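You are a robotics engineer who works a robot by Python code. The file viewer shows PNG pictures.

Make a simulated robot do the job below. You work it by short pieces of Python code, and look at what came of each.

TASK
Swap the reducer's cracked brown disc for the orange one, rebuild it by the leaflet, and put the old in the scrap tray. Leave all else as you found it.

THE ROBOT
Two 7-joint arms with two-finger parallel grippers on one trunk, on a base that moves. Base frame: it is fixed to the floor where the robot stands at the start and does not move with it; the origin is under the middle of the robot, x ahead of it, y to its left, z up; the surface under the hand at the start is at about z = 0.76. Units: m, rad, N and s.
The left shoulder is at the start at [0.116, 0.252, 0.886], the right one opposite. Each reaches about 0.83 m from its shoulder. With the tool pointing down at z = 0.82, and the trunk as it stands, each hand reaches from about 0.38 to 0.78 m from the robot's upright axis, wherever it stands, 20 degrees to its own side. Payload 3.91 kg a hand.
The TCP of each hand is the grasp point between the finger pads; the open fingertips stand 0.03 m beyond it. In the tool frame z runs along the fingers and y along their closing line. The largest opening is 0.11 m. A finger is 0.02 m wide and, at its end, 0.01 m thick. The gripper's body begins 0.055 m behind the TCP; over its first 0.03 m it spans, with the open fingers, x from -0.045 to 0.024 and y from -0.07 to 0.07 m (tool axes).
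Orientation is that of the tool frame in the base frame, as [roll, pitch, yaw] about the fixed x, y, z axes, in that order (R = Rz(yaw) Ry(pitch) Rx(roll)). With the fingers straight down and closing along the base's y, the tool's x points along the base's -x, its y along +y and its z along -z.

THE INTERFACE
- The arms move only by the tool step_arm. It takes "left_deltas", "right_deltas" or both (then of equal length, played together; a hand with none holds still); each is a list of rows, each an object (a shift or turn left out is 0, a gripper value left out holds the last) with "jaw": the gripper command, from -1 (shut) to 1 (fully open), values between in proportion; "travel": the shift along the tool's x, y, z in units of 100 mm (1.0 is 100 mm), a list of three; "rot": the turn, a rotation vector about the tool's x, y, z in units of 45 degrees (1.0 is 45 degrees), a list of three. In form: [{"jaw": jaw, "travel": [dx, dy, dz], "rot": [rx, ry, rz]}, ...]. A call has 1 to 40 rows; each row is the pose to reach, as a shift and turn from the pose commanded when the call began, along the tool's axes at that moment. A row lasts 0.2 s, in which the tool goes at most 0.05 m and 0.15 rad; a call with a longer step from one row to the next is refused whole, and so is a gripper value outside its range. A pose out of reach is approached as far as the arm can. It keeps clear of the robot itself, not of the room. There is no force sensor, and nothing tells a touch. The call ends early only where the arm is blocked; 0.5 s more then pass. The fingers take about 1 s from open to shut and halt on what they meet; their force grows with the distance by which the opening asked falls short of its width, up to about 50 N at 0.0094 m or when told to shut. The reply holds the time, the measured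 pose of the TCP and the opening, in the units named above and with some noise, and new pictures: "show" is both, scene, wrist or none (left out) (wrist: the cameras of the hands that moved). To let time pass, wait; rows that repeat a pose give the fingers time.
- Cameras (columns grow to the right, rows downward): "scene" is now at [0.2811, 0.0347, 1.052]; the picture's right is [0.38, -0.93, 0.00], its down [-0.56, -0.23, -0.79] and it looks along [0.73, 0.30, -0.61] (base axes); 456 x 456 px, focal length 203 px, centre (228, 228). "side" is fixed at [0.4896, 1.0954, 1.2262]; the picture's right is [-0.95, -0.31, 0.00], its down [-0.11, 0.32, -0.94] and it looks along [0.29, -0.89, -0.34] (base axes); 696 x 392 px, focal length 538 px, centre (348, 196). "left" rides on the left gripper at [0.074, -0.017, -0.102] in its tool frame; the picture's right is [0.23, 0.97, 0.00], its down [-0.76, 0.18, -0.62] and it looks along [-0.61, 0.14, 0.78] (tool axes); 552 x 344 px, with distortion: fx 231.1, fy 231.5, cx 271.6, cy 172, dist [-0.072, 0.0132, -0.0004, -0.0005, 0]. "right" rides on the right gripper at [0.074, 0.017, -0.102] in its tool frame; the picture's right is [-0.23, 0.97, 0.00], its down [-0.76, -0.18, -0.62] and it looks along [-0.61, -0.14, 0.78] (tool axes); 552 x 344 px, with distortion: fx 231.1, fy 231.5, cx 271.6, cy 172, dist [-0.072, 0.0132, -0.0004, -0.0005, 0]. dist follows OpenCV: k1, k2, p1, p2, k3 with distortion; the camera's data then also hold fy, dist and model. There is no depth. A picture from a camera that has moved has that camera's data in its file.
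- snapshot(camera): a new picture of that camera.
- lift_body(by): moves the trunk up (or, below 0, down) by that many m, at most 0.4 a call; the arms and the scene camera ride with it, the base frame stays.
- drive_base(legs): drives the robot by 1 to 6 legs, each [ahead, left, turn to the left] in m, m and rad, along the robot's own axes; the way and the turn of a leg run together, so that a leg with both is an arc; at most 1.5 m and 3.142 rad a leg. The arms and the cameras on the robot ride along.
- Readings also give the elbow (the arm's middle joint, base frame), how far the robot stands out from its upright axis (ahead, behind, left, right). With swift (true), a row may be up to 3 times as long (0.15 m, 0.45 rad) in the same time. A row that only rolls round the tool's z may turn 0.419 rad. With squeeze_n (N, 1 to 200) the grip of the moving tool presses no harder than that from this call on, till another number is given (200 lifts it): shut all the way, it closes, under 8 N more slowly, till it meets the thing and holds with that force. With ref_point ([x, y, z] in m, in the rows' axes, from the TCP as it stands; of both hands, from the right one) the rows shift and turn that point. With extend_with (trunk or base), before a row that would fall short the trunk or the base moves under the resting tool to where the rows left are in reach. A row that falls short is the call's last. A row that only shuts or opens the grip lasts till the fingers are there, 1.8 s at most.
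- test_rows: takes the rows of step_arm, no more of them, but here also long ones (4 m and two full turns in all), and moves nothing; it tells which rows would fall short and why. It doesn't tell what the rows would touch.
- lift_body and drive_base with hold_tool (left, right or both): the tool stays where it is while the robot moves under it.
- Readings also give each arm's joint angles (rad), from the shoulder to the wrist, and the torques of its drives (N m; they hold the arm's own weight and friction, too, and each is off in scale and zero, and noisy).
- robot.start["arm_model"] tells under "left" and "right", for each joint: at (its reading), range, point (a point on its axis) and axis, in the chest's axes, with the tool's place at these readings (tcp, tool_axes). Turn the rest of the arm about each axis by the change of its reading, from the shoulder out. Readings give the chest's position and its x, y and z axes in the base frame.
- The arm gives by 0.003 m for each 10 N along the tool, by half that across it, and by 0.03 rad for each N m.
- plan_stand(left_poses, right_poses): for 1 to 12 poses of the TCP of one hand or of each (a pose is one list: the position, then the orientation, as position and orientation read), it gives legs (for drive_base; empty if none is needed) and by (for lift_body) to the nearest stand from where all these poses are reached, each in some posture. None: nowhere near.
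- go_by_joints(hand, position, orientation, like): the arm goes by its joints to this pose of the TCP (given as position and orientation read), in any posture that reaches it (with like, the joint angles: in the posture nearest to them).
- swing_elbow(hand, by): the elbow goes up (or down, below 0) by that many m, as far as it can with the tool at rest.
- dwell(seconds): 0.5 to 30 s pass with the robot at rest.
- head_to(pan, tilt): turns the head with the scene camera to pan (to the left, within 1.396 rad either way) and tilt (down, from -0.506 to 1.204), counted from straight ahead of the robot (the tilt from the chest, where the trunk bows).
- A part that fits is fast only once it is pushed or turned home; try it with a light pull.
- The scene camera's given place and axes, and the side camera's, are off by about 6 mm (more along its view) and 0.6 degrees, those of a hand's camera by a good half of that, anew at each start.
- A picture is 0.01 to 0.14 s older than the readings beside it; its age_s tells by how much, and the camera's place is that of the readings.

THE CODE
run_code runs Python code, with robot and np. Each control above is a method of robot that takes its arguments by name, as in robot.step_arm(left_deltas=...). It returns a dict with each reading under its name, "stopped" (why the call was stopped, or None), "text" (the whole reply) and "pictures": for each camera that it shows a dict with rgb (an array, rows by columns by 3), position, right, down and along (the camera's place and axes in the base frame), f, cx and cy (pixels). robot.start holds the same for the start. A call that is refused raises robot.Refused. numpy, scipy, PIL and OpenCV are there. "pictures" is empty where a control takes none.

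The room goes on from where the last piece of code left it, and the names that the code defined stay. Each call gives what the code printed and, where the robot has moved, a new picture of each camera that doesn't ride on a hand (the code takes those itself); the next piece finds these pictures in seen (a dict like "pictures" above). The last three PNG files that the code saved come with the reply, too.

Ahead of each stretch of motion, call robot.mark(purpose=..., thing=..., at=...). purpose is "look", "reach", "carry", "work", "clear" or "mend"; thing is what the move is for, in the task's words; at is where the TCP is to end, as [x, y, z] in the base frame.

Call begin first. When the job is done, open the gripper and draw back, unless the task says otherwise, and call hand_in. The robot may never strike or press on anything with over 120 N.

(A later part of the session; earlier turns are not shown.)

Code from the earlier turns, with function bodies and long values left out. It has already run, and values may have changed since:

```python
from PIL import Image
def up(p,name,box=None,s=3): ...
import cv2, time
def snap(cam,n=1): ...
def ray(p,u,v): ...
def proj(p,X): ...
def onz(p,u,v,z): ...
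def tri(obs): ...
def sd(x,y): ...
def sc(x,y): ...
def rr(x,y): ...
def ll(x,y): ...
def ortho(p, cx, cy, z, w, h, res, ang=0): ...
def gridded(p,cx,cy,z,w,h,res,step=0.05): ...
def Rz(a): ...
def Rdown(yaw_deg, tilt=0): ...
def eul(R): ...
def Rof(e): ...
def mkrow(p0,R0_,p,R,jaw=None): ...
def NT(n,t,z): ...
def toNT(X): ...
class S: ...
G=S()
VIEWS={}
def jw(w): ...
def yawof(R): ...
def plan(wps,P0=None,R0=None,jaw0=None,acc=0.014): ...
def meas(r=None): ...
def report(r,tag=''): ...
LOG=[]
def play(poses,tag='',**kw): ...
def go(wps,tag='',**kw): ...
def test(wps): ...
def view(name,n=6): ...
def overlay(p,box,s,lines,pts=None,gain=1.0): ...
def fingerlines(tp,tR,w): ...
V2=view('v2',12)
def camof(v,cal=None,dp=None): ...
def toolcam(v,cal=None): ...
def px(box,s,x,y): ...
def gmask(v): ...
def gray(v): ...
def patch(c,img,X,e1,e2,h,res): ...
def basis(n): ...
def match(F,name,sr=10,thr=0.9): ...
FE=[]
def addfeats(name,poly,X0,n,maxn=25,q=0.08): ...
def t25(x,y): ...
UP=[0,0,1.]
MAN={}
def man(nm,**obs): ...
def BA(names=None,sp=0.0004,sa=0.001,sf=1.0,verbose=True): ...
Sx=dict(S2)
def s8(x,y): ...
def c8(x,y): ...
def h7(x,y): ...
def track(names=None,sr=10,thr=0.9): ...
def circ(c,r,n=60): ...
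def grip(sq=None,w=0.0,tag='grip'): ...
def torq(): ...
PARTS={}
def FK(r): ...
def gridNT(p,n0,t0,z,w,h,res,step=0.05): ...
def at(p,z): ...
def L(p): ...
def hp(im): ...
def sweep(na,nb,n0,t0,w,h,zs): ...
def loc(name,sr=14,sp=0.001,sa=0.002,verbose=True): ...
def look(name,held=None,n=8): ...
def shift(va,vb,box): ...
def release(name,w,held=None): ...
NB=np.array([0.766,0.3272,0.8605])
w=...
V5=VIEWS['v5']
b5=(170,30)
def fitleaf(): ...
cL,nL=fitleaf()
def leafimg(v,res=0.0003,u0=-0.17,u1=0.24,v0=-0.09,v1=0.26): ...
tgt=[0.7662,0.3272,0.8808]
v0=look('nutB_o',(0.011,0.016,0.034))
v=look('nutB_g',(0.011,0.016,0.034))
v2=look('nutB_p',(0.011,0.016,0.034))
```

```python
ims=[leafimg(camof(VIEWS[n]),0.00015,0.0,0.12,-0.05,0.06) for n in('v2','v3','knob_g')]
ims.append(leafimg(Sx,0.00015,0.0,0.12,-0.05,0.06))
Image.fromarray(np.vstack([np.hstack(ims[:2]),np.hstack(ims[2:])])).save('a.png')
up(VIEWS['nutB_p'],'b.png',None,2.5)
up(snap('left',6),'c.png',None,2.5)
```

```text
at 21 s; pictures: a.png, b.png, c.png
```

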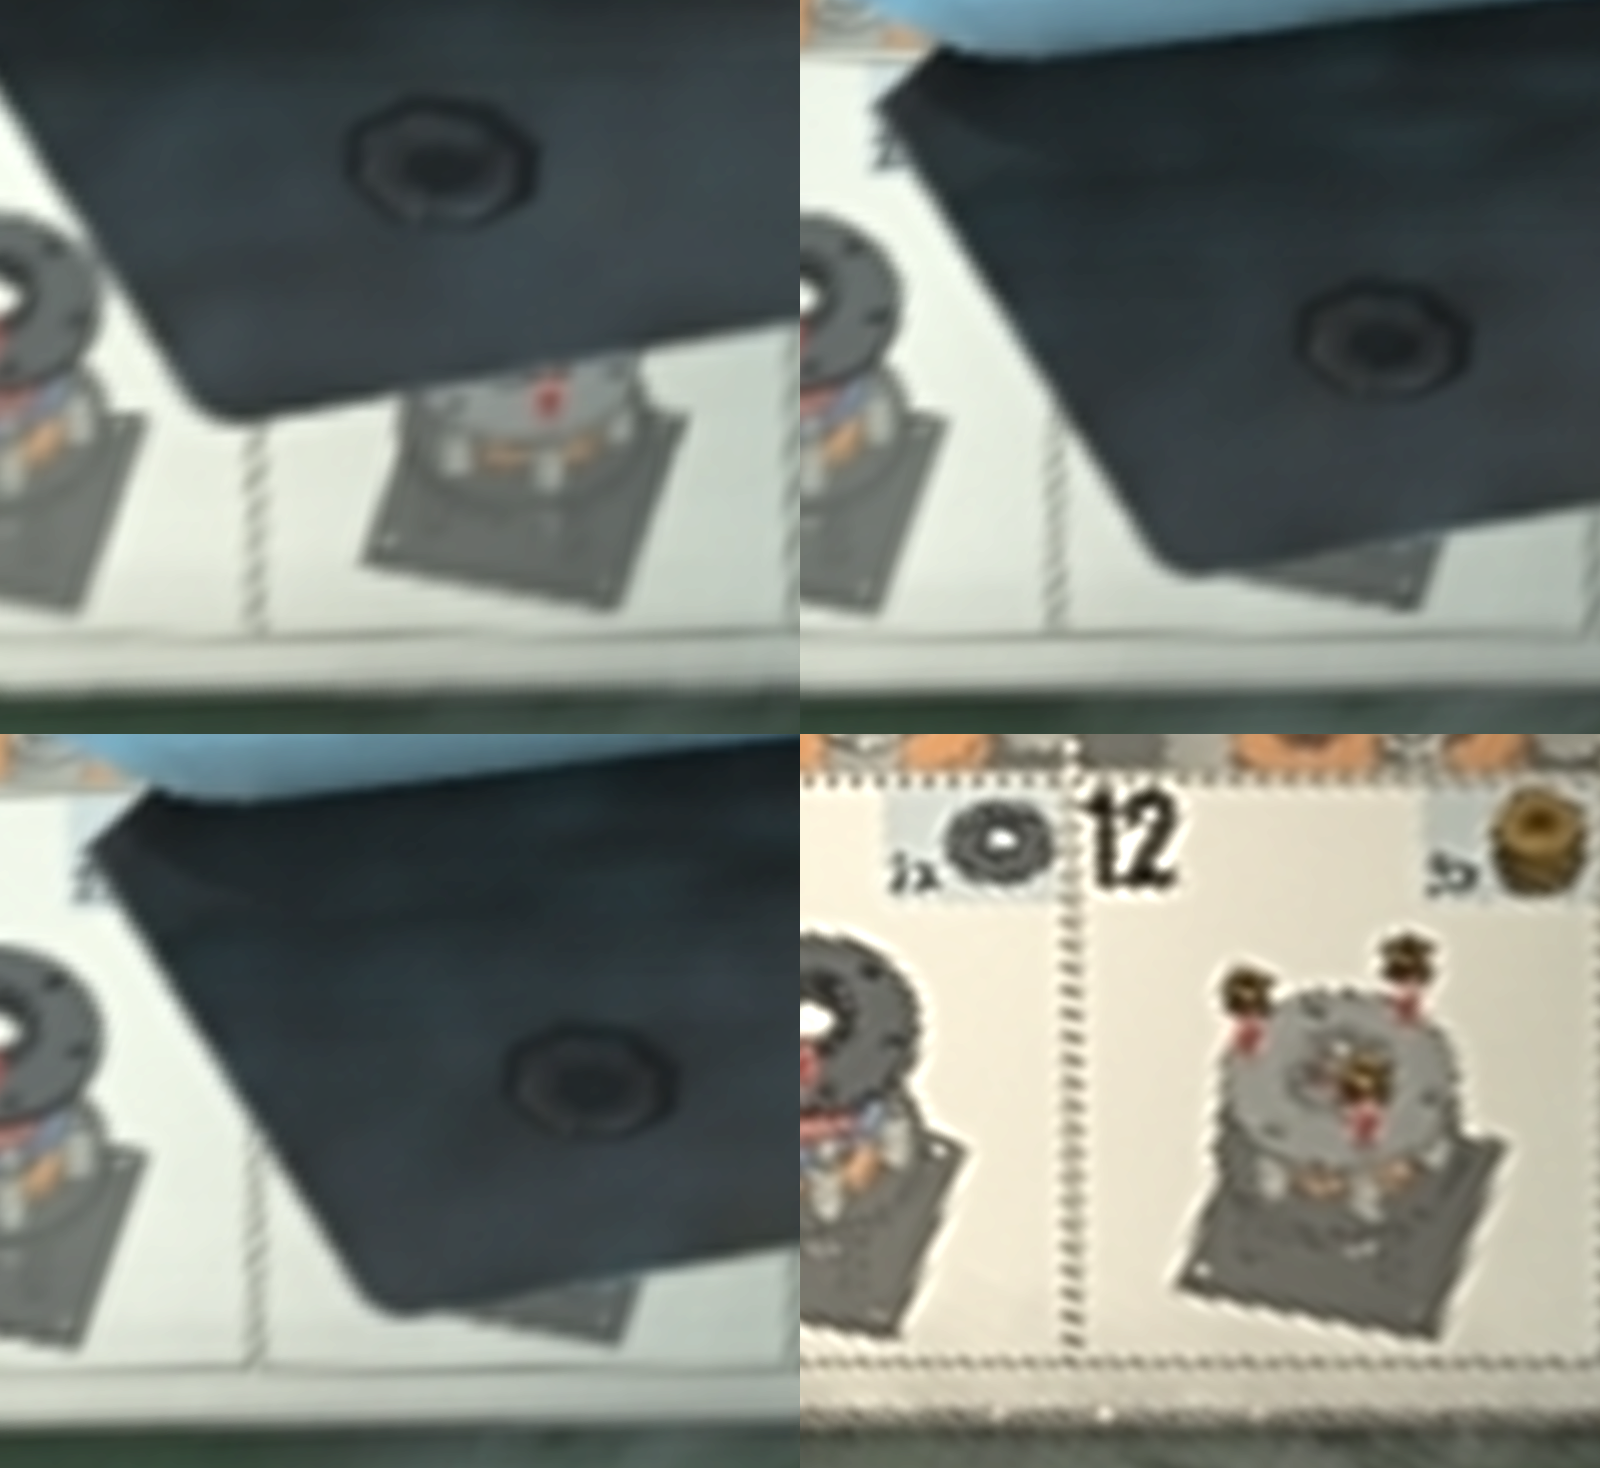

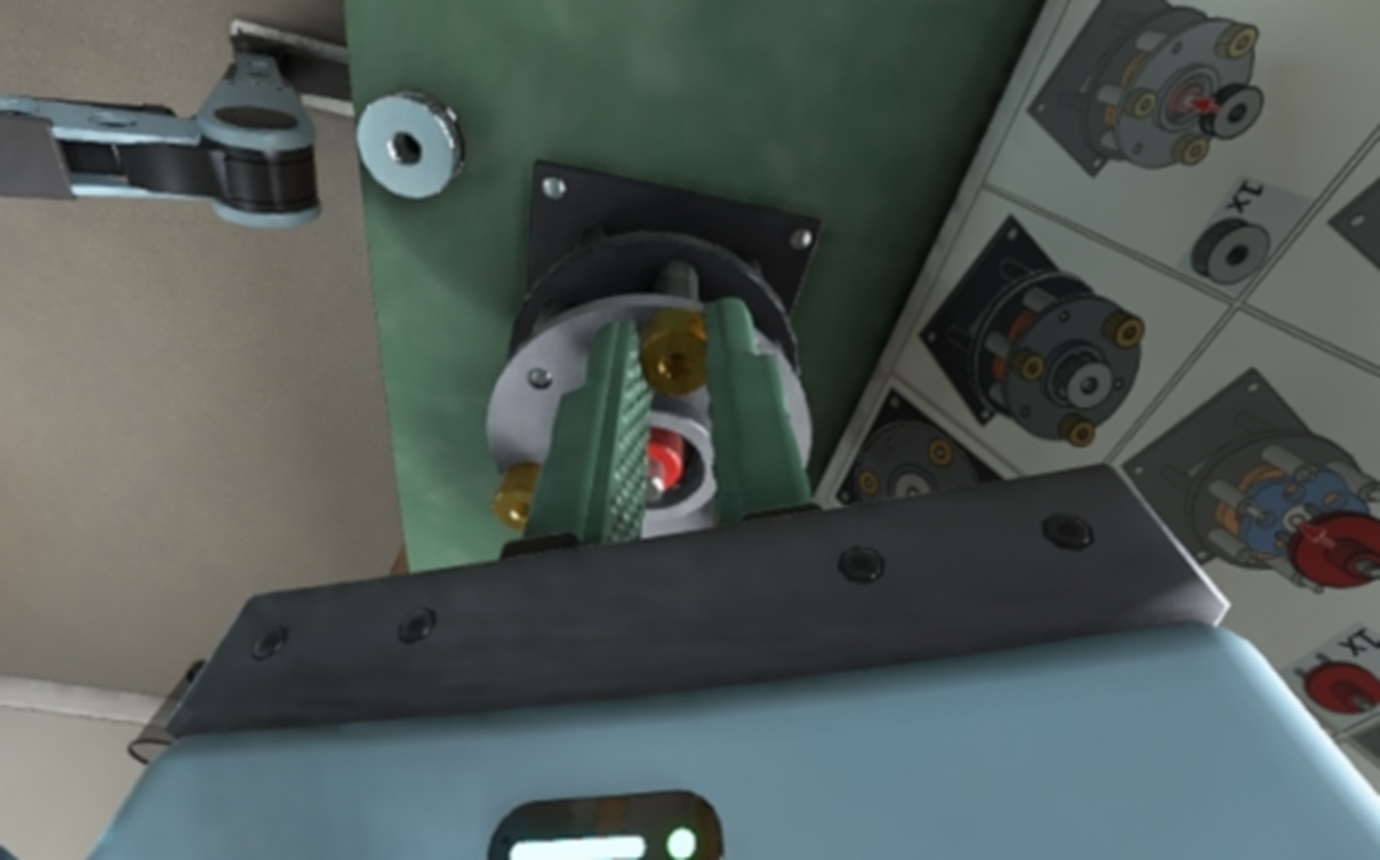

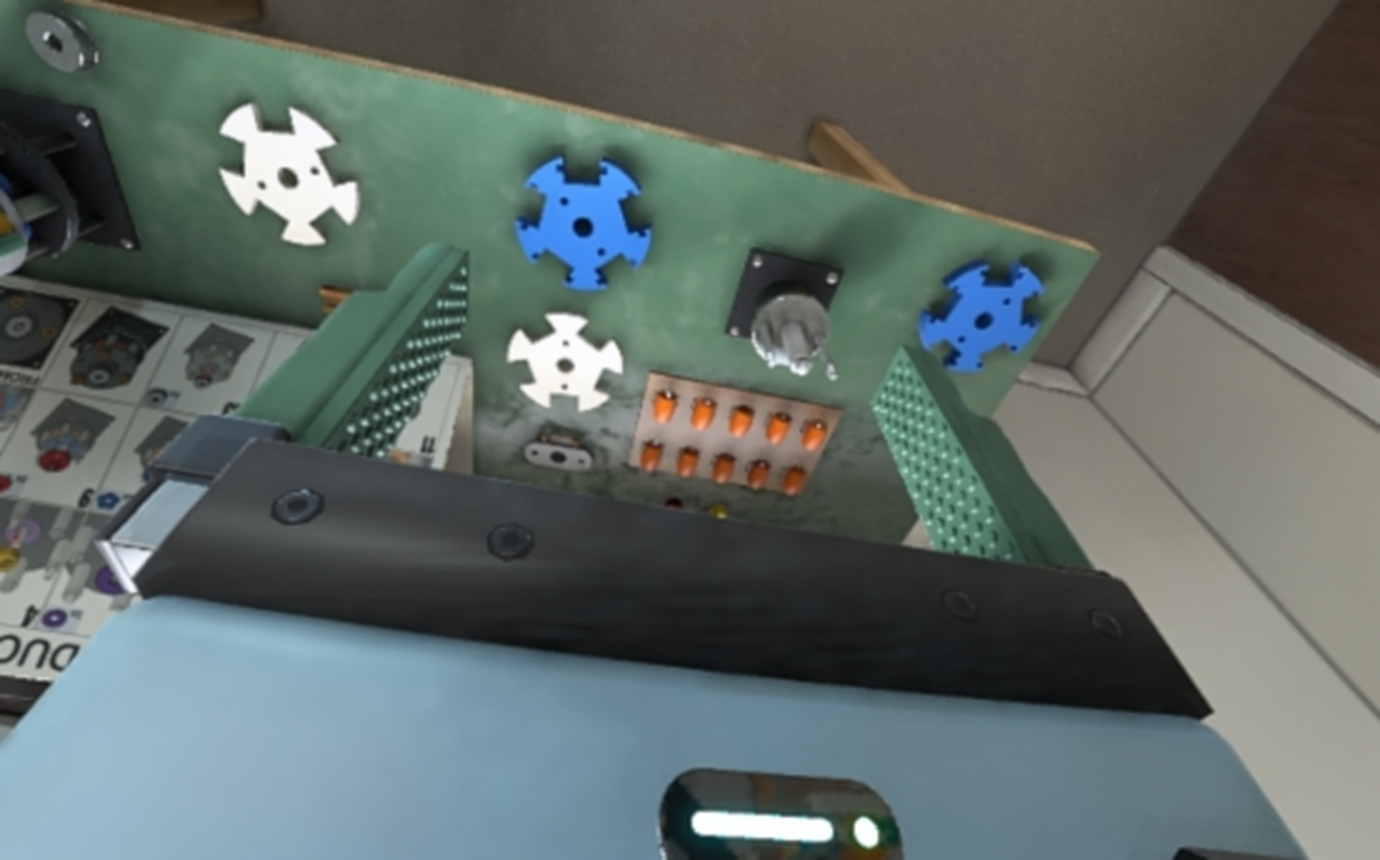

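```python
def force(t0,r=None):
    r=G.last if r is None else r
    J=FK(r)[2];dt=np.array(r['right_joint torques'])-t0;W=1/np.array([.3,.3,.3,.3,.08,.04,.04])
    A=np.vstack([J[:3].T*W[:,None],np.eye(3)*0.05]);return np.round(np.linalg.lstsq(A,np.r_[dt*W,0,0,0],rcond=None)[0],1)
t0=VIEWS['nutB_g']['tq'];print(force(t0))
z0=0.8809
for dz in(0.003,0.003):
    go([dict(p=G.P+[0,0,dz],v=0.003)],'pull'); print(force(t0))
    if meas()[0][2]>z0+0.003: break
v2=look('nutB_p2',(0.011,0.016,0.034))
Image.fromarray(np.hstack([overlay(x,(225,80,320,200),5,[]) for x in(VIEWS['nutB_g'],v2)])).save('a.png')
```

```text
[ 3.1 -0.4  9.5]
pull t=21.2 p [0.7673 0.3279 0.8809] yaw -80.31 err mm [ 1.1  0.7 -7.9] tool [0.5 1.2] mrad [-1.1  0.4 -5.3] open 16.5 
[ 2.4 -0.6 21.2]
pull t=21.9 p [0.7674 0.3279 0.881 ] yaw -80.31 err mm [  1.2   0.7 -10.8] tool [0.5 1.3] mrad [-1.4  2.4 -5.3] open 16.5 
[ 3.4 -0.4 30.1]
nutB_p2 loc [0.7668 0.3274 0.8807] yaw -80.33 true-cmd [  0.6   0.2 -11.1] rot [-1.7  2.4 -5.8] FK-true [-1.5 -0.6 -0.7] n 14 med 0.06
at 22 s; pictures: scene, side, a.png
```

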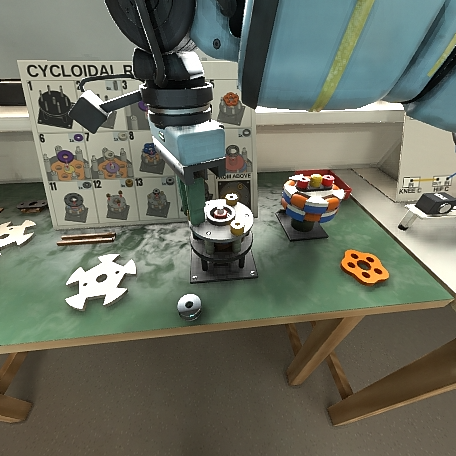

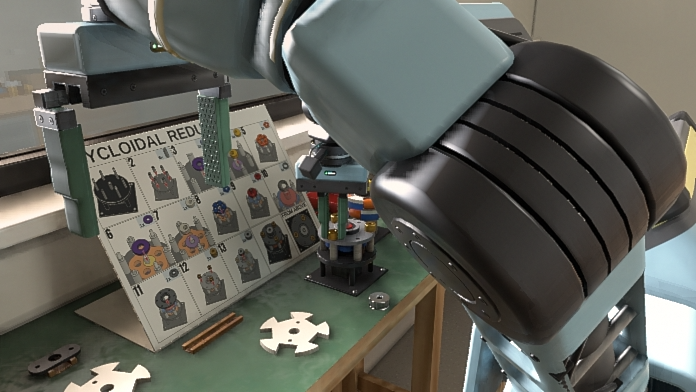

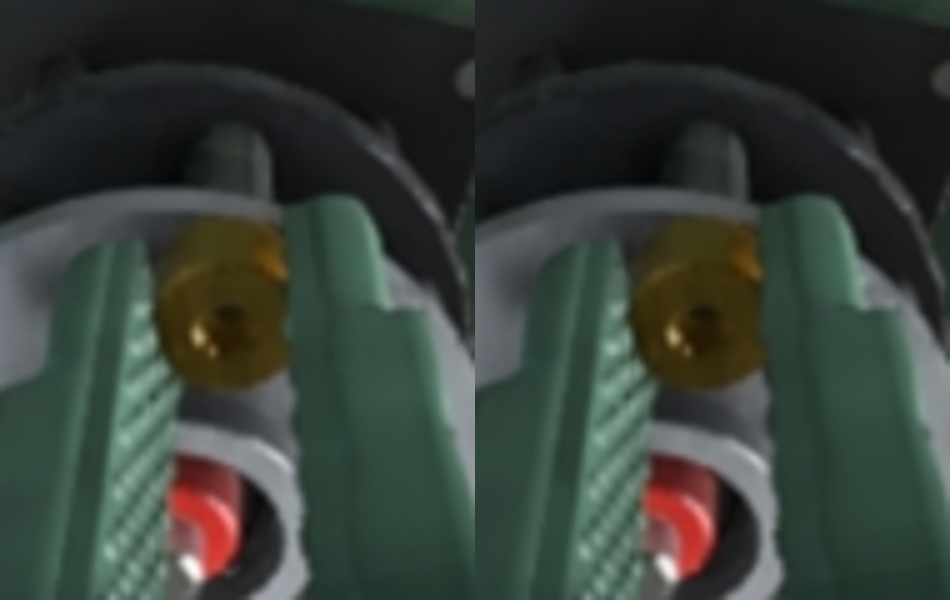

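```python
go([dict(p=[0.7662,0.3272,0.8812],v=0.008)],'ease')
CEN=np.array([0.7563,0.2885])
def cc(z,r,c=None): c=CEN if c is None else c; return circ([c[0],c[1],z],r)
def lines(): return [cc(.8478,.0485),cc(.8478,.0205),cc(.854,.0205),cc(.854,.0155),cc(.8615,.0095,NB),cc(.8478,.0095,NB),cc(.8615,.0095,MAN['nutA']['X']),cc(.8478,.0095,MAN['nutA']['X'])]
Image.fromarray(overlay(camof(V5),(195,95,325,215),9,lines(),gain=1.3)).save('a.png')
Image.fromarray(overlay(camof(V2),(200,40,335,170),8,lines(),gain=1.3)).save('b.png')
print(G.last['right_joint angles'])
```

```text
ease t=22.8 p [0.7673 0.3279 0.8809] yaw -80.42 err mm [ 1.1  0.7 -0.3] tool [0.5 1.2] mrad [-0.7 -1.7 -7.3] open 16.5 
[2.691, 0.133, -1.548, 1.379, -1.204, 1.712, -0.726]
at 23 s; pictures: scene, side, a.png, b.png
```

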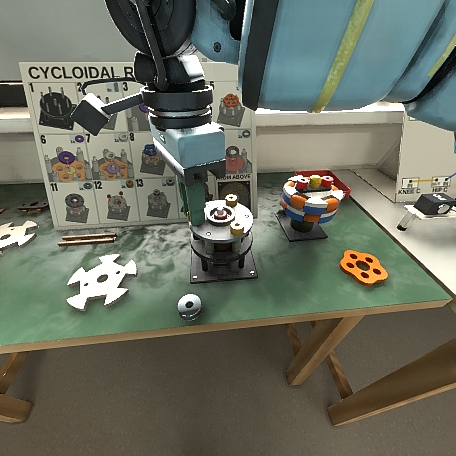

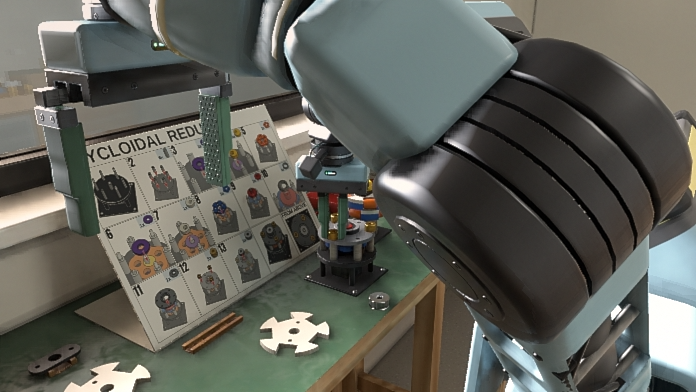

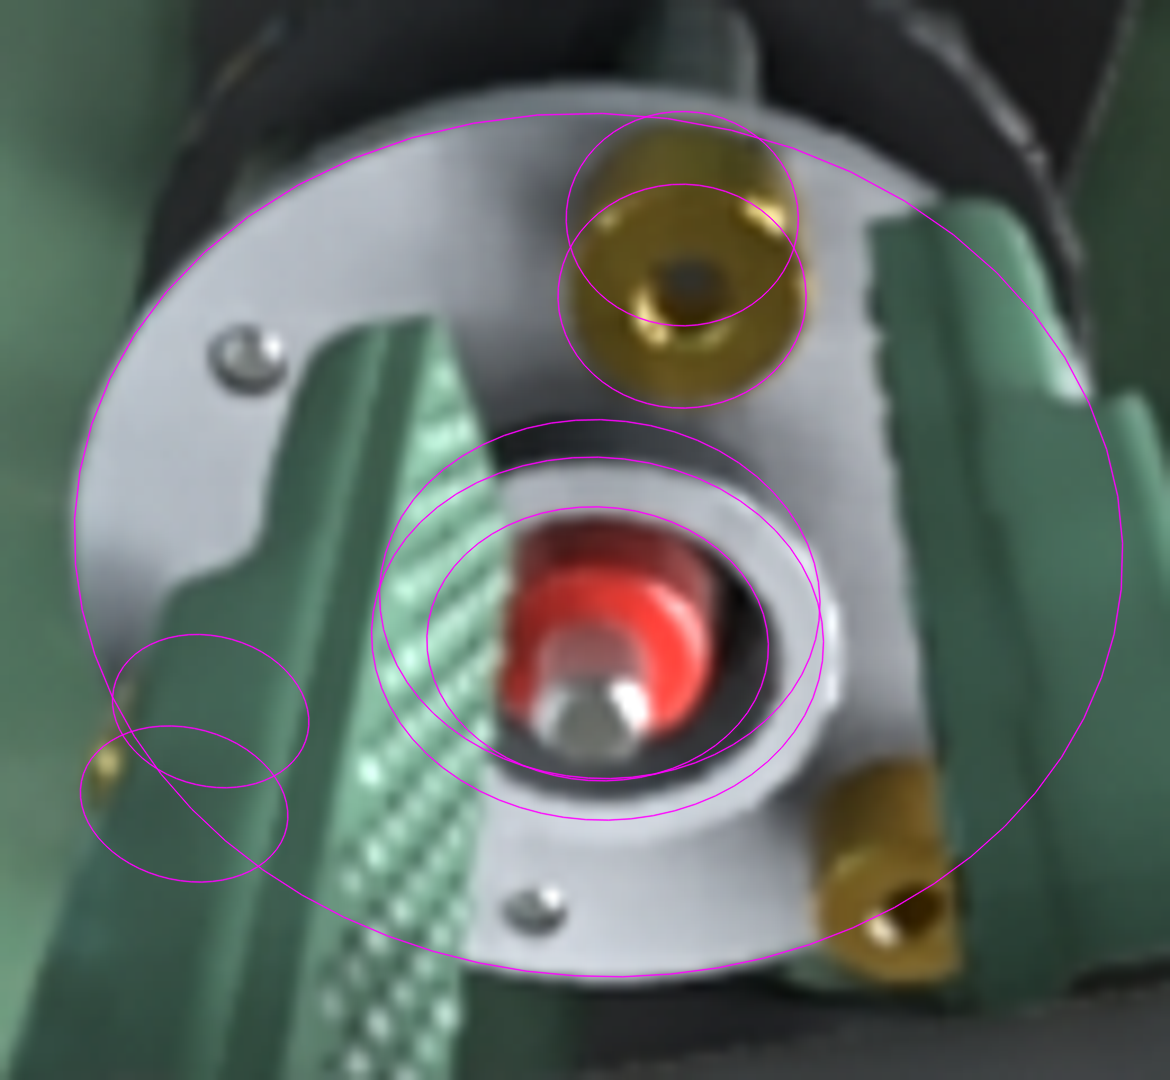

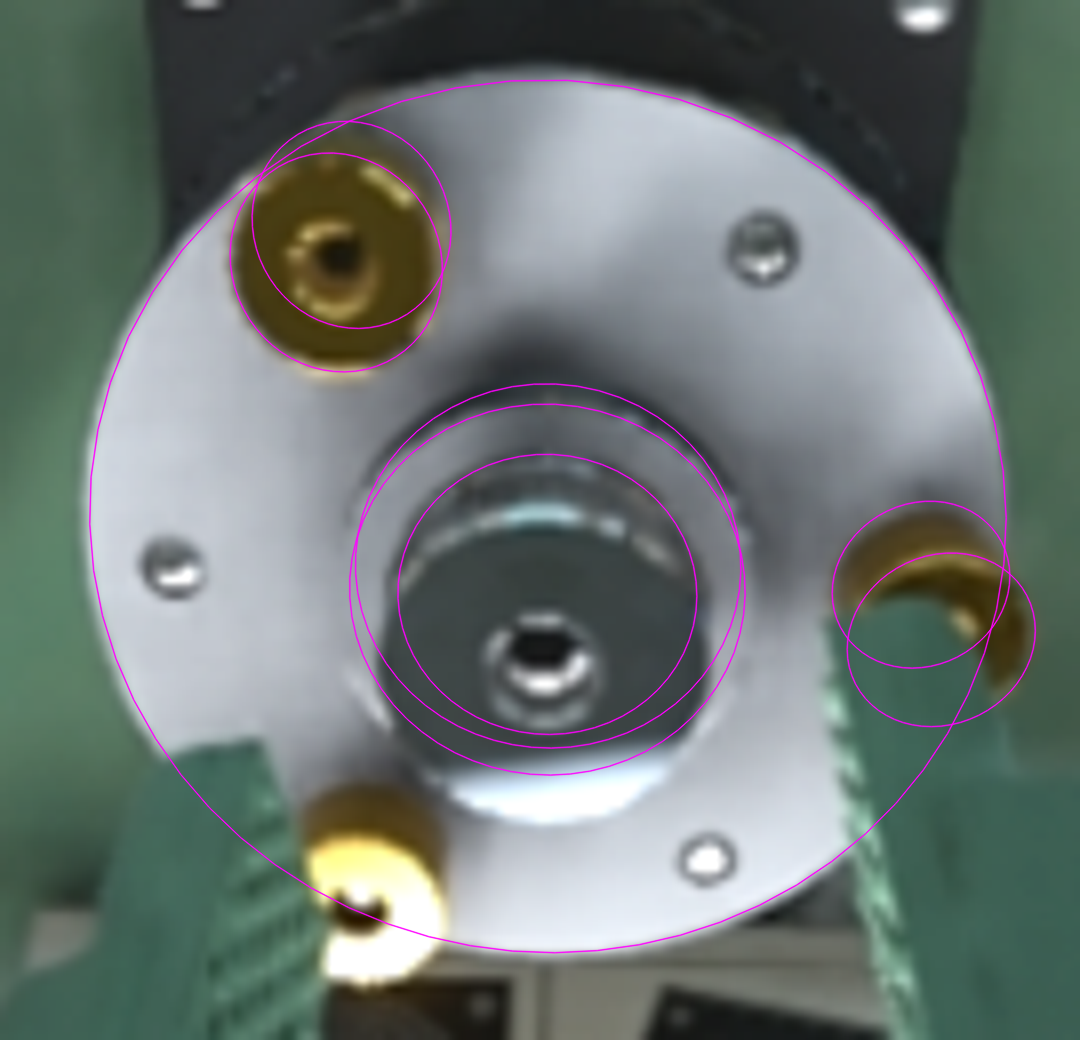

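```python
robot.mark(purpose='work',thing='brass nut',at=[0.7664,0.3273,0.882])
print(torq())
go([dict(p=[0.7664,0.3273,0.882],yaw=-74,v=0.001)],'twist'); print(torq())
go([dict(p=[0.7664,0.3273,0.882],yaw=-67,v=0.001)],'twist'); print(torq())
v2=look('nutB_t',(0.011,0.016,0.034),16)
Image.fromarray(np.hstack([overlay(x,(240,105,305,185),10,[],gain=1.8) for x in(VIEWS['nutB_g'],v2)])).save('a.png')
```

```text
[22.15  0.59  9.19 -0.05  0.41  0.53 -0.09]
twist t=23.7 p [0.7673 0.3279 0.881 ] yaw -74.29 err mm [ 0.9  0.6 -1. ] tool [0.3 1. ] mrad [-2.1  0.  -5. ] open 16.5 
[21.44  0.03  8.85 -1.26  0.01  0.2  -0.09]
twist t=24.7 p [0.7673 0.3279 0.881 ] yaw -67.59 err mm [ 0.9  0.6 -1. ] tool [0.2 1.1] mrad [ -2.1  -0.2 -10.2] open 16.5 
[21.86  0.81  8.66 -1.13 -0.05  0.23 -0.1 ]
nutB_t loc [0.7668 0.3273 0.8806] yaw -67.60 true-cmd [ 0.4  0.  -1.4] rot [ -2.3  -0.  -10.4] FK-true [ 0.7 -0.7 -1.2] n 8 med 0.08
at 25 s; pictures: scene, side, a.png
```

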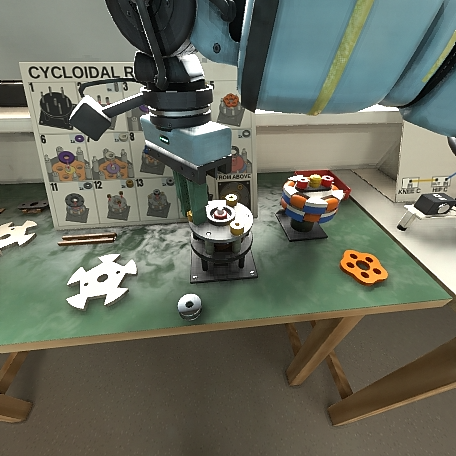

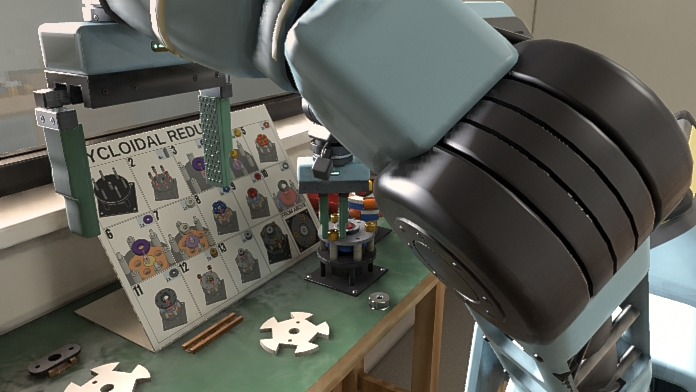

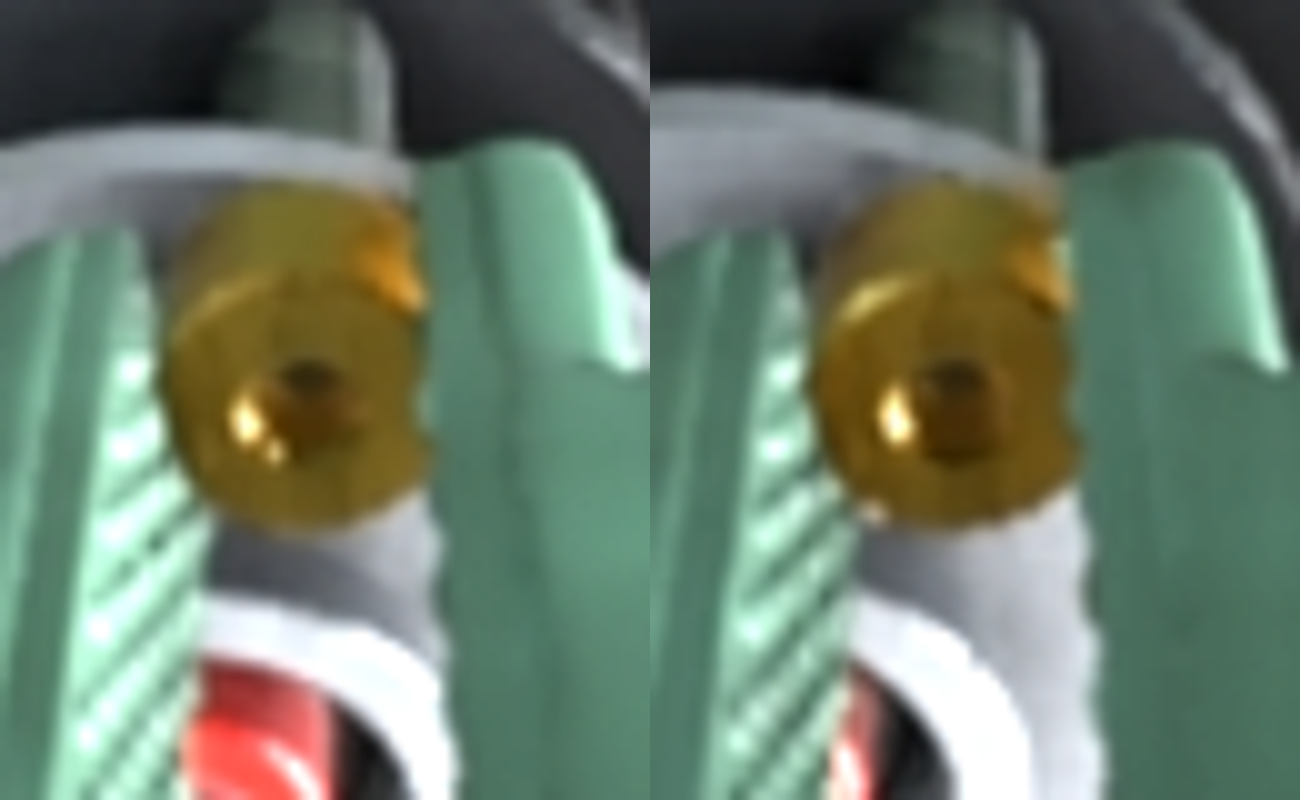

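```python
for nm,c in(('B',NB),('A',MAN['nutA']['X']),('C',MAN['nutC']['X'])):
    for ys in([-67,-120,-170,-200,-230],):
        pass
    print(nm,robot.test_rows(right_deltas=[mkrow(G.P,G.R,at(c,0.888),Rdown(y)) for y in(-67,-100,-130,-160,-194,-220,-240)])['text'])
    print(nm,robot.test_rows(right_deltas=[mkrow(G.P,G.R,at(c,0.888),Rdown(y)) for y in(-67,-30,0,30,40,50,60)])['text'])
def rowsyaw(seq):
    # rows with unwrapped yaw about the vertical
    out=[]
    y0=yawof(G.R)
    for p,y,j in seq:
        d={'travel':(G.R.T@(np.array(p)-G.P)*10).tolist(),'rot':[0,0,-(y-y0)/45]}
        if j is not None: d['jaw']=j
        out.append(d)
    return out
print(robot.test_rows(right_deltas=[mkrow(G.P,G.R,at(NB,0.888),Rdown(y)) for y in(-67,-100,-130,-160,-194,-220,-240,-260,-275,-285,-295)])['text'])
```

```text
B every row is in reach
B right hand would fall short: row 7 (row 7: joint 6, 7 at its end (1 is at the shoulder); short by 0.002 m and 0.087 rad; another posture of the arm reaches the last pose; with extend_with the robot looks for a place from which the rows are in reach)
A every row is in reach
A every row is in reach
C every row is in reach
C right hand would fall short: row 6, 7 (row 6: joint 6, 7 at its end (1 is at the shoulder); short by 0.001 m and 0.07 rad; another posture of the arm reaches the last pose; with extend_with the robot looks for a place from which the rows are in reach)
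right hand would fall short: row 8, 9, 10, 11 (row 8: joint 6, 7 at its end (1 is at the shoulder); short by 0.001 m and 0.785 rad; another posture of the arm reaches the last pose; with extend_with the robot looks for a place from which the rows are in reach)
at 25 s; pictures: scene, side
```

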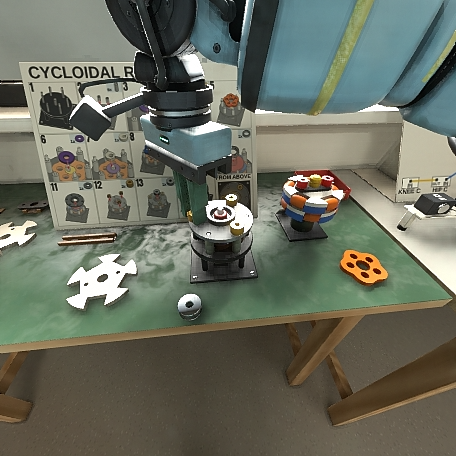

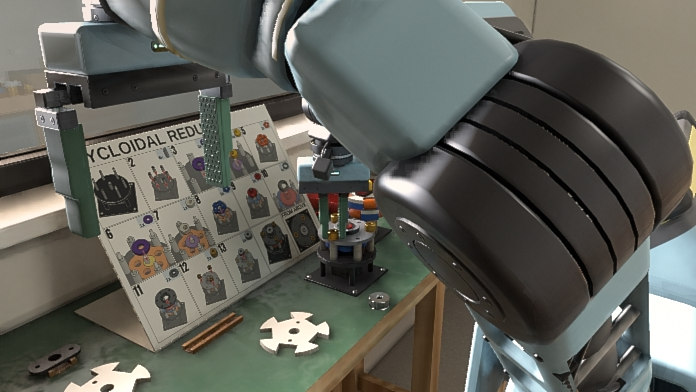

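```python
def play(poses,tag='',**kw):
    for k in range(0,len(poses),40):
        ch=poses[k:k+40];rows=[];prev=np.zeros(3)
        for p,R,j in ch:
            d=mkrow(G.P,G.R,p,R,j);rv=np.array(d['rot'])*np.pi/4;a=np.linalg.norm(rv)
            if a>1e-6:
                alt=rv*(a-2*np.pi)/a
                if np.linalg.norm(alt-prev)<np.linalg.norm(rv-prev): rv=alt
            prev=rv;rv=np.where(np.abs(rv)<1e-9,0,rv);d['rot']=(rv/(np.pi/4)).tolist();rows.append(d)
        if kw.get('dry'): print(robot.test_rows(right_deltas=rows)['text']);return
        r=robot.step_arm(right_deltas=rows,**kw); G.last=r
        G.P,G.R,G.jaw=ch[-1][0].copy(),ch[-1][1].copy(),ch[-1][2]
        LOG.append((tag,G.P.copy(),G.R.copy(),{a:b for a,b in r.items() if a not in('pictures','text')}))
        if r['stopped']:
            report(r,tag); print(r['text']); G.P,G.R=meas(r); raise RuntimeError('stopped: '+str(r['stopped']))
    report(r,tag); return r
def roll(p,y0,y1,jaw,step=20.):
    n=int(np.ceil(abs(y1-y0)/step))+1;w=np.ones(n);w[0]=w[-1]=.5;ys=y0+(y1-y0)*np.cumsum(w)/w.sum()
    return [(np.array(p,float),Rdown(y),jaw) for y in ys]
play(roll(G.P,-67,-280,G.jaw),dry=True)
p1=np.array([0.7664,0.3273,0.8892]);j=jw(0.026)
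robot.mark(purpose='work',thing='brass nut',at=L(p1))
ps=[(G.P.copy(),G.R.copy(),j),(G.P+[0,0,.003],G.R.copy(),j),(p1,G.R.copy(),j),(p1,G.R.copy(),j)]+roll(p1,-67,-194,j)
play(ps,'wind back')
v=look('v6',(0.011,0.02,0.04),12);print(G.last['right_joint angles'])
S6=snap('side',6);C6=snap('scene',6)
up(v,'a.png',None,2.5);up(v,'b.png',(170,30,370,200),6)
Image.fromarray(np.hstack([overlay(S6,(310,190,390,270),9,[]),overlay(C6,(180,175,260,255),9,[])])).save('c.png')
```

```text
every row is in reach
wind back t=28.0 p [0.7647 0.3282 0.8894] yaw 165.91 err mm [-1.7  0.9  0.2] tool [-1.9 -0.5] mrad [ 1.1  1.8 -1.7] open 25.6 
v6 loc [0.7665 0.3272 0.8898] yaw 165.76 true-cmd [ 0.1 -0.1  0.6] rot [ 0.3  0.9 -4.2] FK-true [-0.1  0.   0.8] n 24 med 0.29
[2.798, 0.124, -1.663, 1.356, -1.084, 1.648, 1.213]
at 28 s; pictures: scene, side, a.png, b.png, c.png
```

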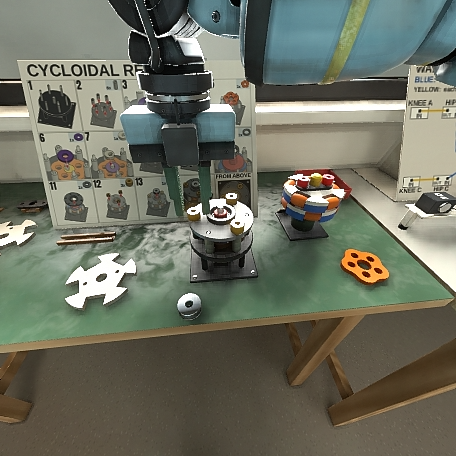

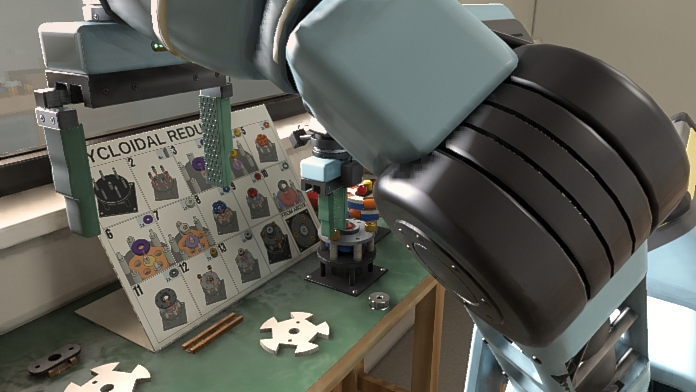

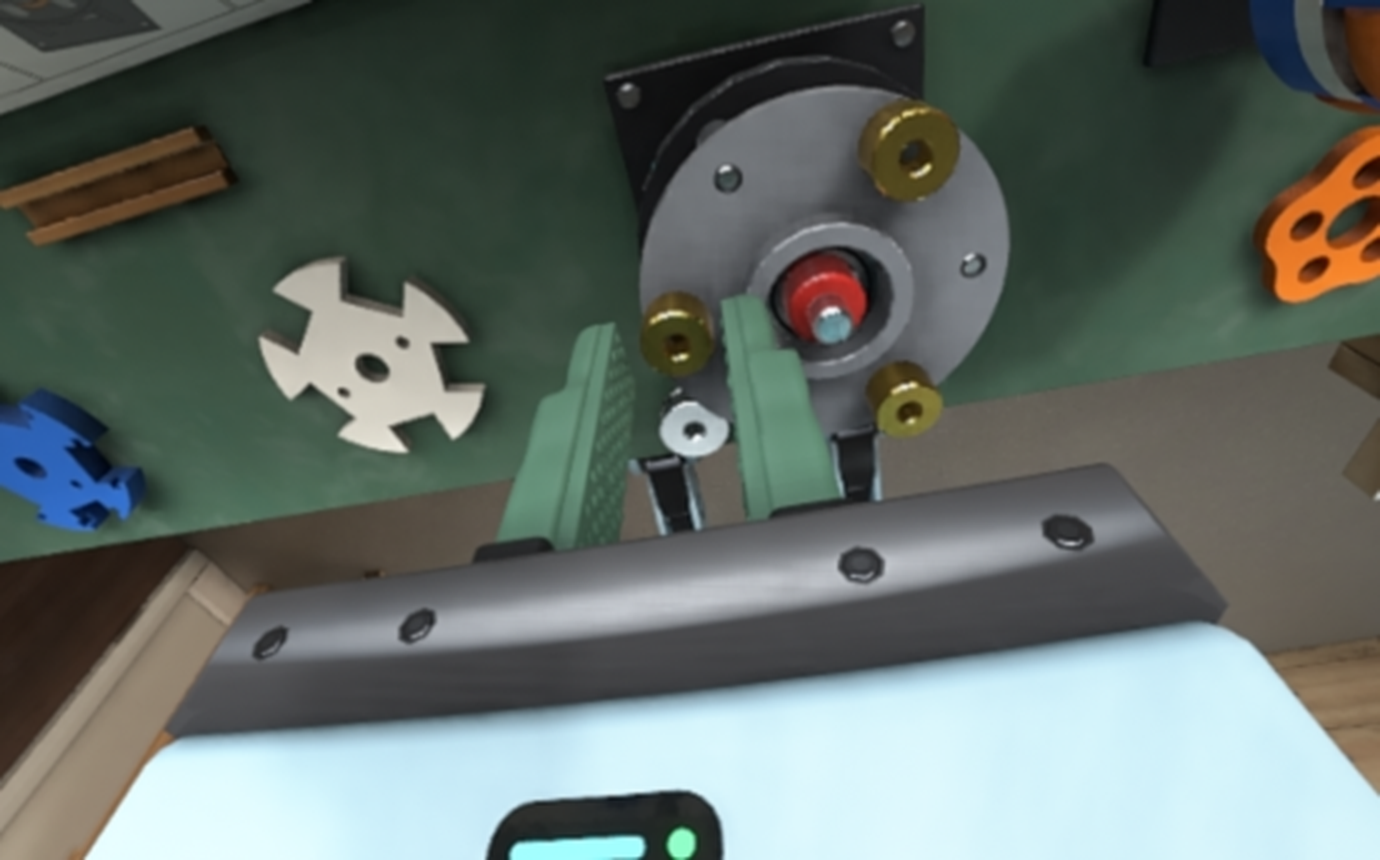

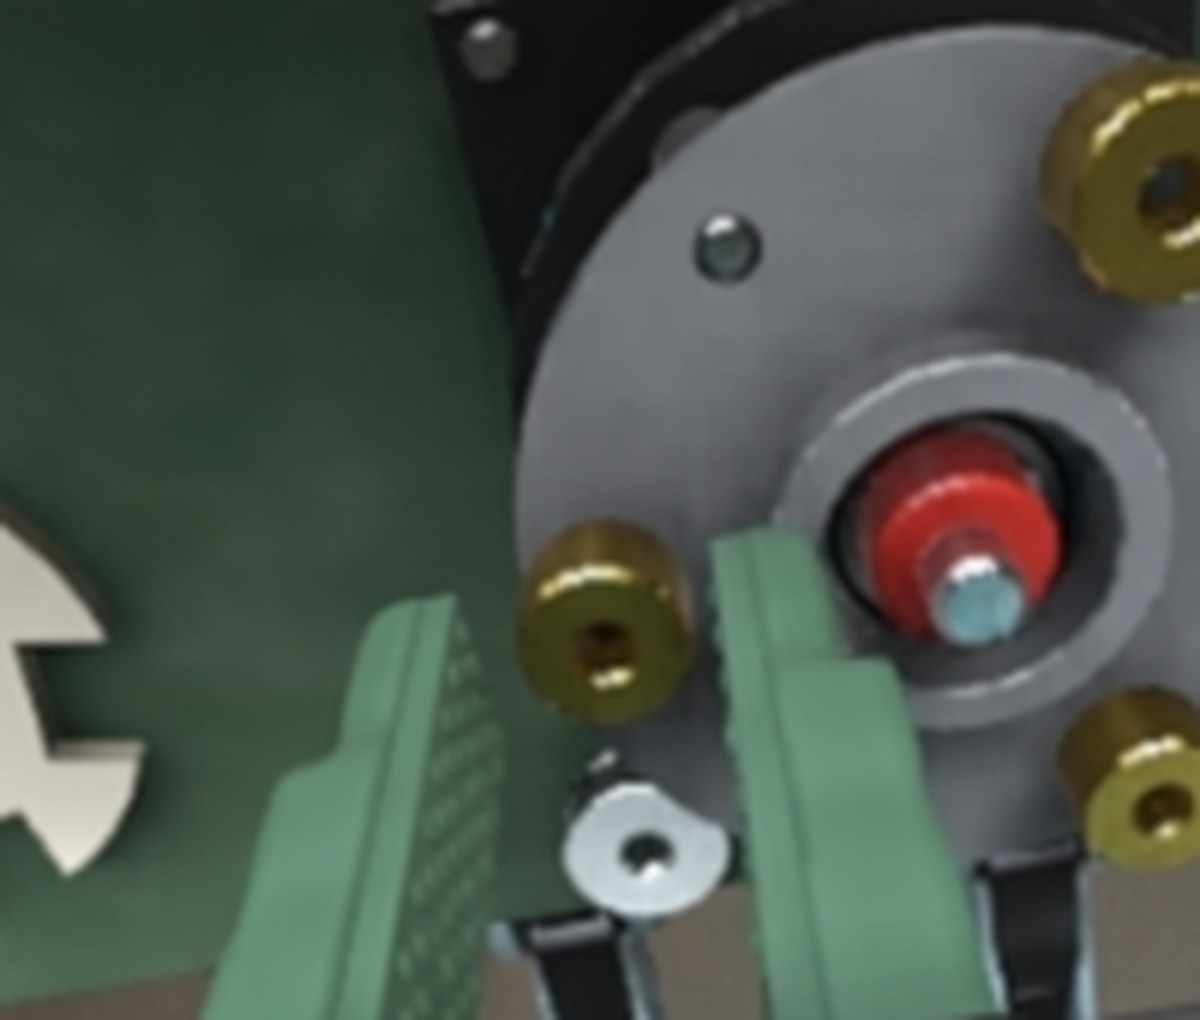

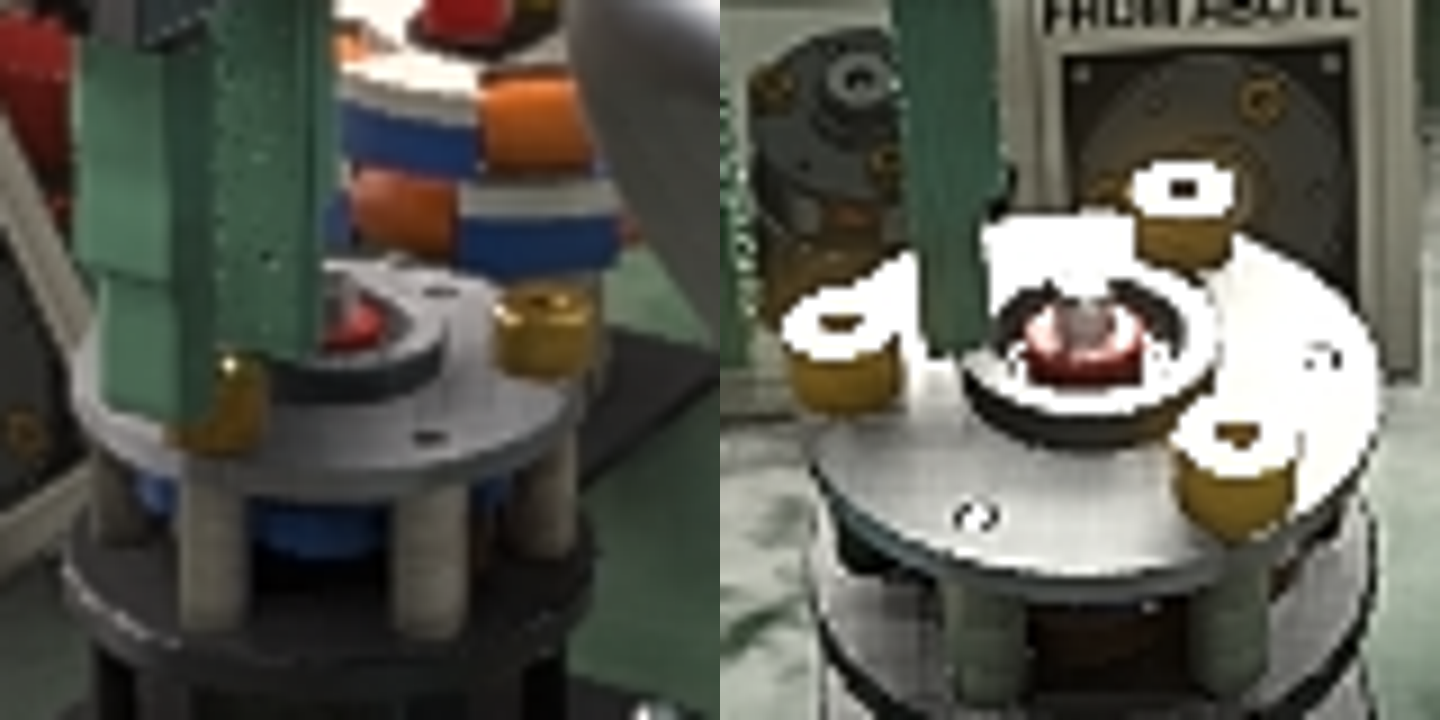

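```python
V6=VIEWS['v6']
man('h3',v6=px(b5,6,727,247));man('h2',v6=t25(973,265));man('nutA',v6=t25(909,412));man('nutC',v6=t25(916,158))
man('s3',v5=px(b5,6,883,347),v6=px(b5,6,489,49))
man('nutB',v5=px(b5,6,609,590),v6=px(b5,6,605,655))
man('shaft',v5=px((195,95),9,592,722),v6=px(b5,6,979,610))
t=time.time();track(None,6);BA(sp=0.0007,sa=0.0015);print(time.time()-t)
for k,F in MAN.items(): print(k,F['X'],[np.round(proj(camof(VIEWS[n]),F['X'])[0]-o,1) for n,o in F['obs'].items()])
for n,v in VIEWS.items():
    c=camof(v); print(n,'true-cmd',np.round((c['tp2']-v['cmd'][0])*1000,1),'true-meas',np.round(v['dp']*1000,1))
def lines(): return [cc(.8485,.0485),cc(.856,.021),cc(.856,.016),cc(.862,.0095,MAN['nutB']['X']),cc(.862,.0095,MAN['nutA']['X']),cc(.862,.0095,MAN['nutC']['X'])]
CEN=np.mean([MAN[k]['X'][:2] for k in('nutA','nutB','nutC')],0);print(CEN,np.mean([MAN[k]['X'][:2] for k in('h1','h2','h3')],0))
Image.fromarray(overlay(camof(V5),(195,95,325,215),9,lines(),gain=1.3)).save('a.png')
Image.fromarray(overlay(camof(V6),(245,25,415,185),7,lines(),gain=1.3)).save('b.png')
```

```text
cal mm/mrad [-1.77  0.18  0.52 -3.5   5.21 -9.43] sd [0.36 0.34 0.57 0.77 1.22 3.09] med px 0.02 nobs 800
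finger res [-0.2 -0.2  0.7  0.3 -0.9  0.1 -0.4 -0.5  0.5 -0.5 -1.1  1.6  1.  -0.4
  0.4  0.2 -0.5  1.5]
nutB_o 63 [ 0.21  0.25 -0.13  0.09  0.46 -0.95]
nutB_g 63 [-0.76 -0.53 -0.13 -0.22  0.61 -0.47]
nutB_p 63 [-0.82 -0.51 -0.15 -0.52  0.38 -0.55]
nutB_p2 63 [-0.74 -0.42 -0.1   0.06 -0.57  1.45]
nutB_t 49 [-0.6  -0.42 -0.05  0.66  0.06  0.96]
v6 32 [ 1.84 -0.69  0.28 -0.14 -0.08 -0.78]
7.068251848220825
s1 [0.6996 0.2547 0.7654] [array([-0.1, -0.1]), array([-0.1,  0. ]), array([-0., -0.]), array([0.2, 0.1])]
s2 [0.7231 0.3457 0.7651] [array([-0. , -0.3]), array([-0.,  0.]), array([ 0., -0.]), array([-0.1,  0.1]), array([ 0.1, -0.2])]
h1 [0.7283 0.3166 0.8476] [array([-0.1, -0.4]), array([-0. ,  0.1]), array([ 0.1, -0.1]), array([0.2, 0.2])]
h2 [0.7466 0.25   0.8477] [array([ 0.1, -0.4]), array([-0.1, -0.2]), array([-0.1,  0.2]), array([0.2, 0.2]), array([-0.1, -0. ])]
h3 [0.7949 0.2992 0.8476] [array([-0., -0.]), array([0.1, 0. ]), array([-0.,  0.]), array([ 0., -0.])]
knob [0.7555 0.289  0.8721] [array([0.1, 0.3]), array([ 0. , -0.1]), array([-0., -0.])]
nutA [0.718  0.2781 0.861 ] [array([-0. , -0.2]), array([0.1, 0. ]), array([-0.1,  0.1]), array([0., 0.])]
nutC [0.7848 0.2609 0.8618] [array([ 0.1, -0. ]), array([ 0.3, -0.1]), array([ 0.2, -0. ])]
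s3 [0.8139 0.3222 0.7654] [array([ 0., -0.]), array([0., 0.])]
nutB [0.7664 0.3274 0.8616] [array([-0.2,  0.1]), array([-0.2, -0.1])]
shaft [0.7562 0.2898 0.866 ] [array([-0.1,  0.1]), array([-0.1, -0.1])]
v1 true-cmd [ 0.1  0.3 -0.1] true-meas [ 0.   0.1 -0.2 -1.1 -1.1  0.5]
v2 true-cmd [-0.5  0.9  0.5] true-meas [-0.8  1.7  0.3 -1.1  0.  -0.3]
v3 true-cmd [-0.2  0.9 -0.2] true-meas [-0.2  0.7  0.2 -0.1  1.   0.2]
knob_g true-cmd [-0.1  0.9 -0.7] true-meas [-0.2  0.2  0.1 -0.9 -0.2 -1.1]
knob_p true-cmd [-0.7  1.7 -0.1] true-meas [-0.1 -0.9 -0.3 -1.2  0.9 -1.1]
v4 true-cmd [-0.4 -2.7  0.3] true-meas [-0.3  0.2 -0.1  1.9 -0.2  1.2]
knob_t true-cmd [-0.6 -1.2  0.9] true-meas [ 0.4 -0.2  0.2  1.1 -0.5  0.7]
knob_r true-cmd [-0.7 -1.  -0.3] true-meas [ 0.3  0.3  0.4  1.6 -0.6  1. ]
v5 true-cmd [-0.4  0.3 -0.8] true-meas [ 1.6  0.3 -0.4  0.1 -0.2 -0.2]
nutB_o true-cmd [-0.2  0.1 -0.7] true-meas [ 0.2  0.2 -0.1  0.1  0.5 -1. ]
nutB_g true-cmd [ 0.2  0.2 -0. ] true-meas [-0.8 -0.5 -0.1 -0.2  0.6 -0.5]
nutB_p true-cmd [ 0.3  0.2 -5. ] true-meas [-0.8 -0.5 -0.1 -0.5  0.4 -0.5]
nutB_p2 true-cmd [  0.5   0.3 -10.9] true-meas [-0.7 -0.4 -0.1  0.1 -0.6  1.4]
nutB_t true-cmd [ 0.3  0.2 -1. ] true-meas [-0.6 -0.4 -0.   0.7  0.1  1. ]
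v6 true-cmd [0.1 0.2 0.5] true-meas [ 1.8 -0.7  0.3 -0.1 -0.1 -0.8]
[0.7564 0.2888] [0.7566 0.2886]
at 28 s; pictures: a.png, b.png
```

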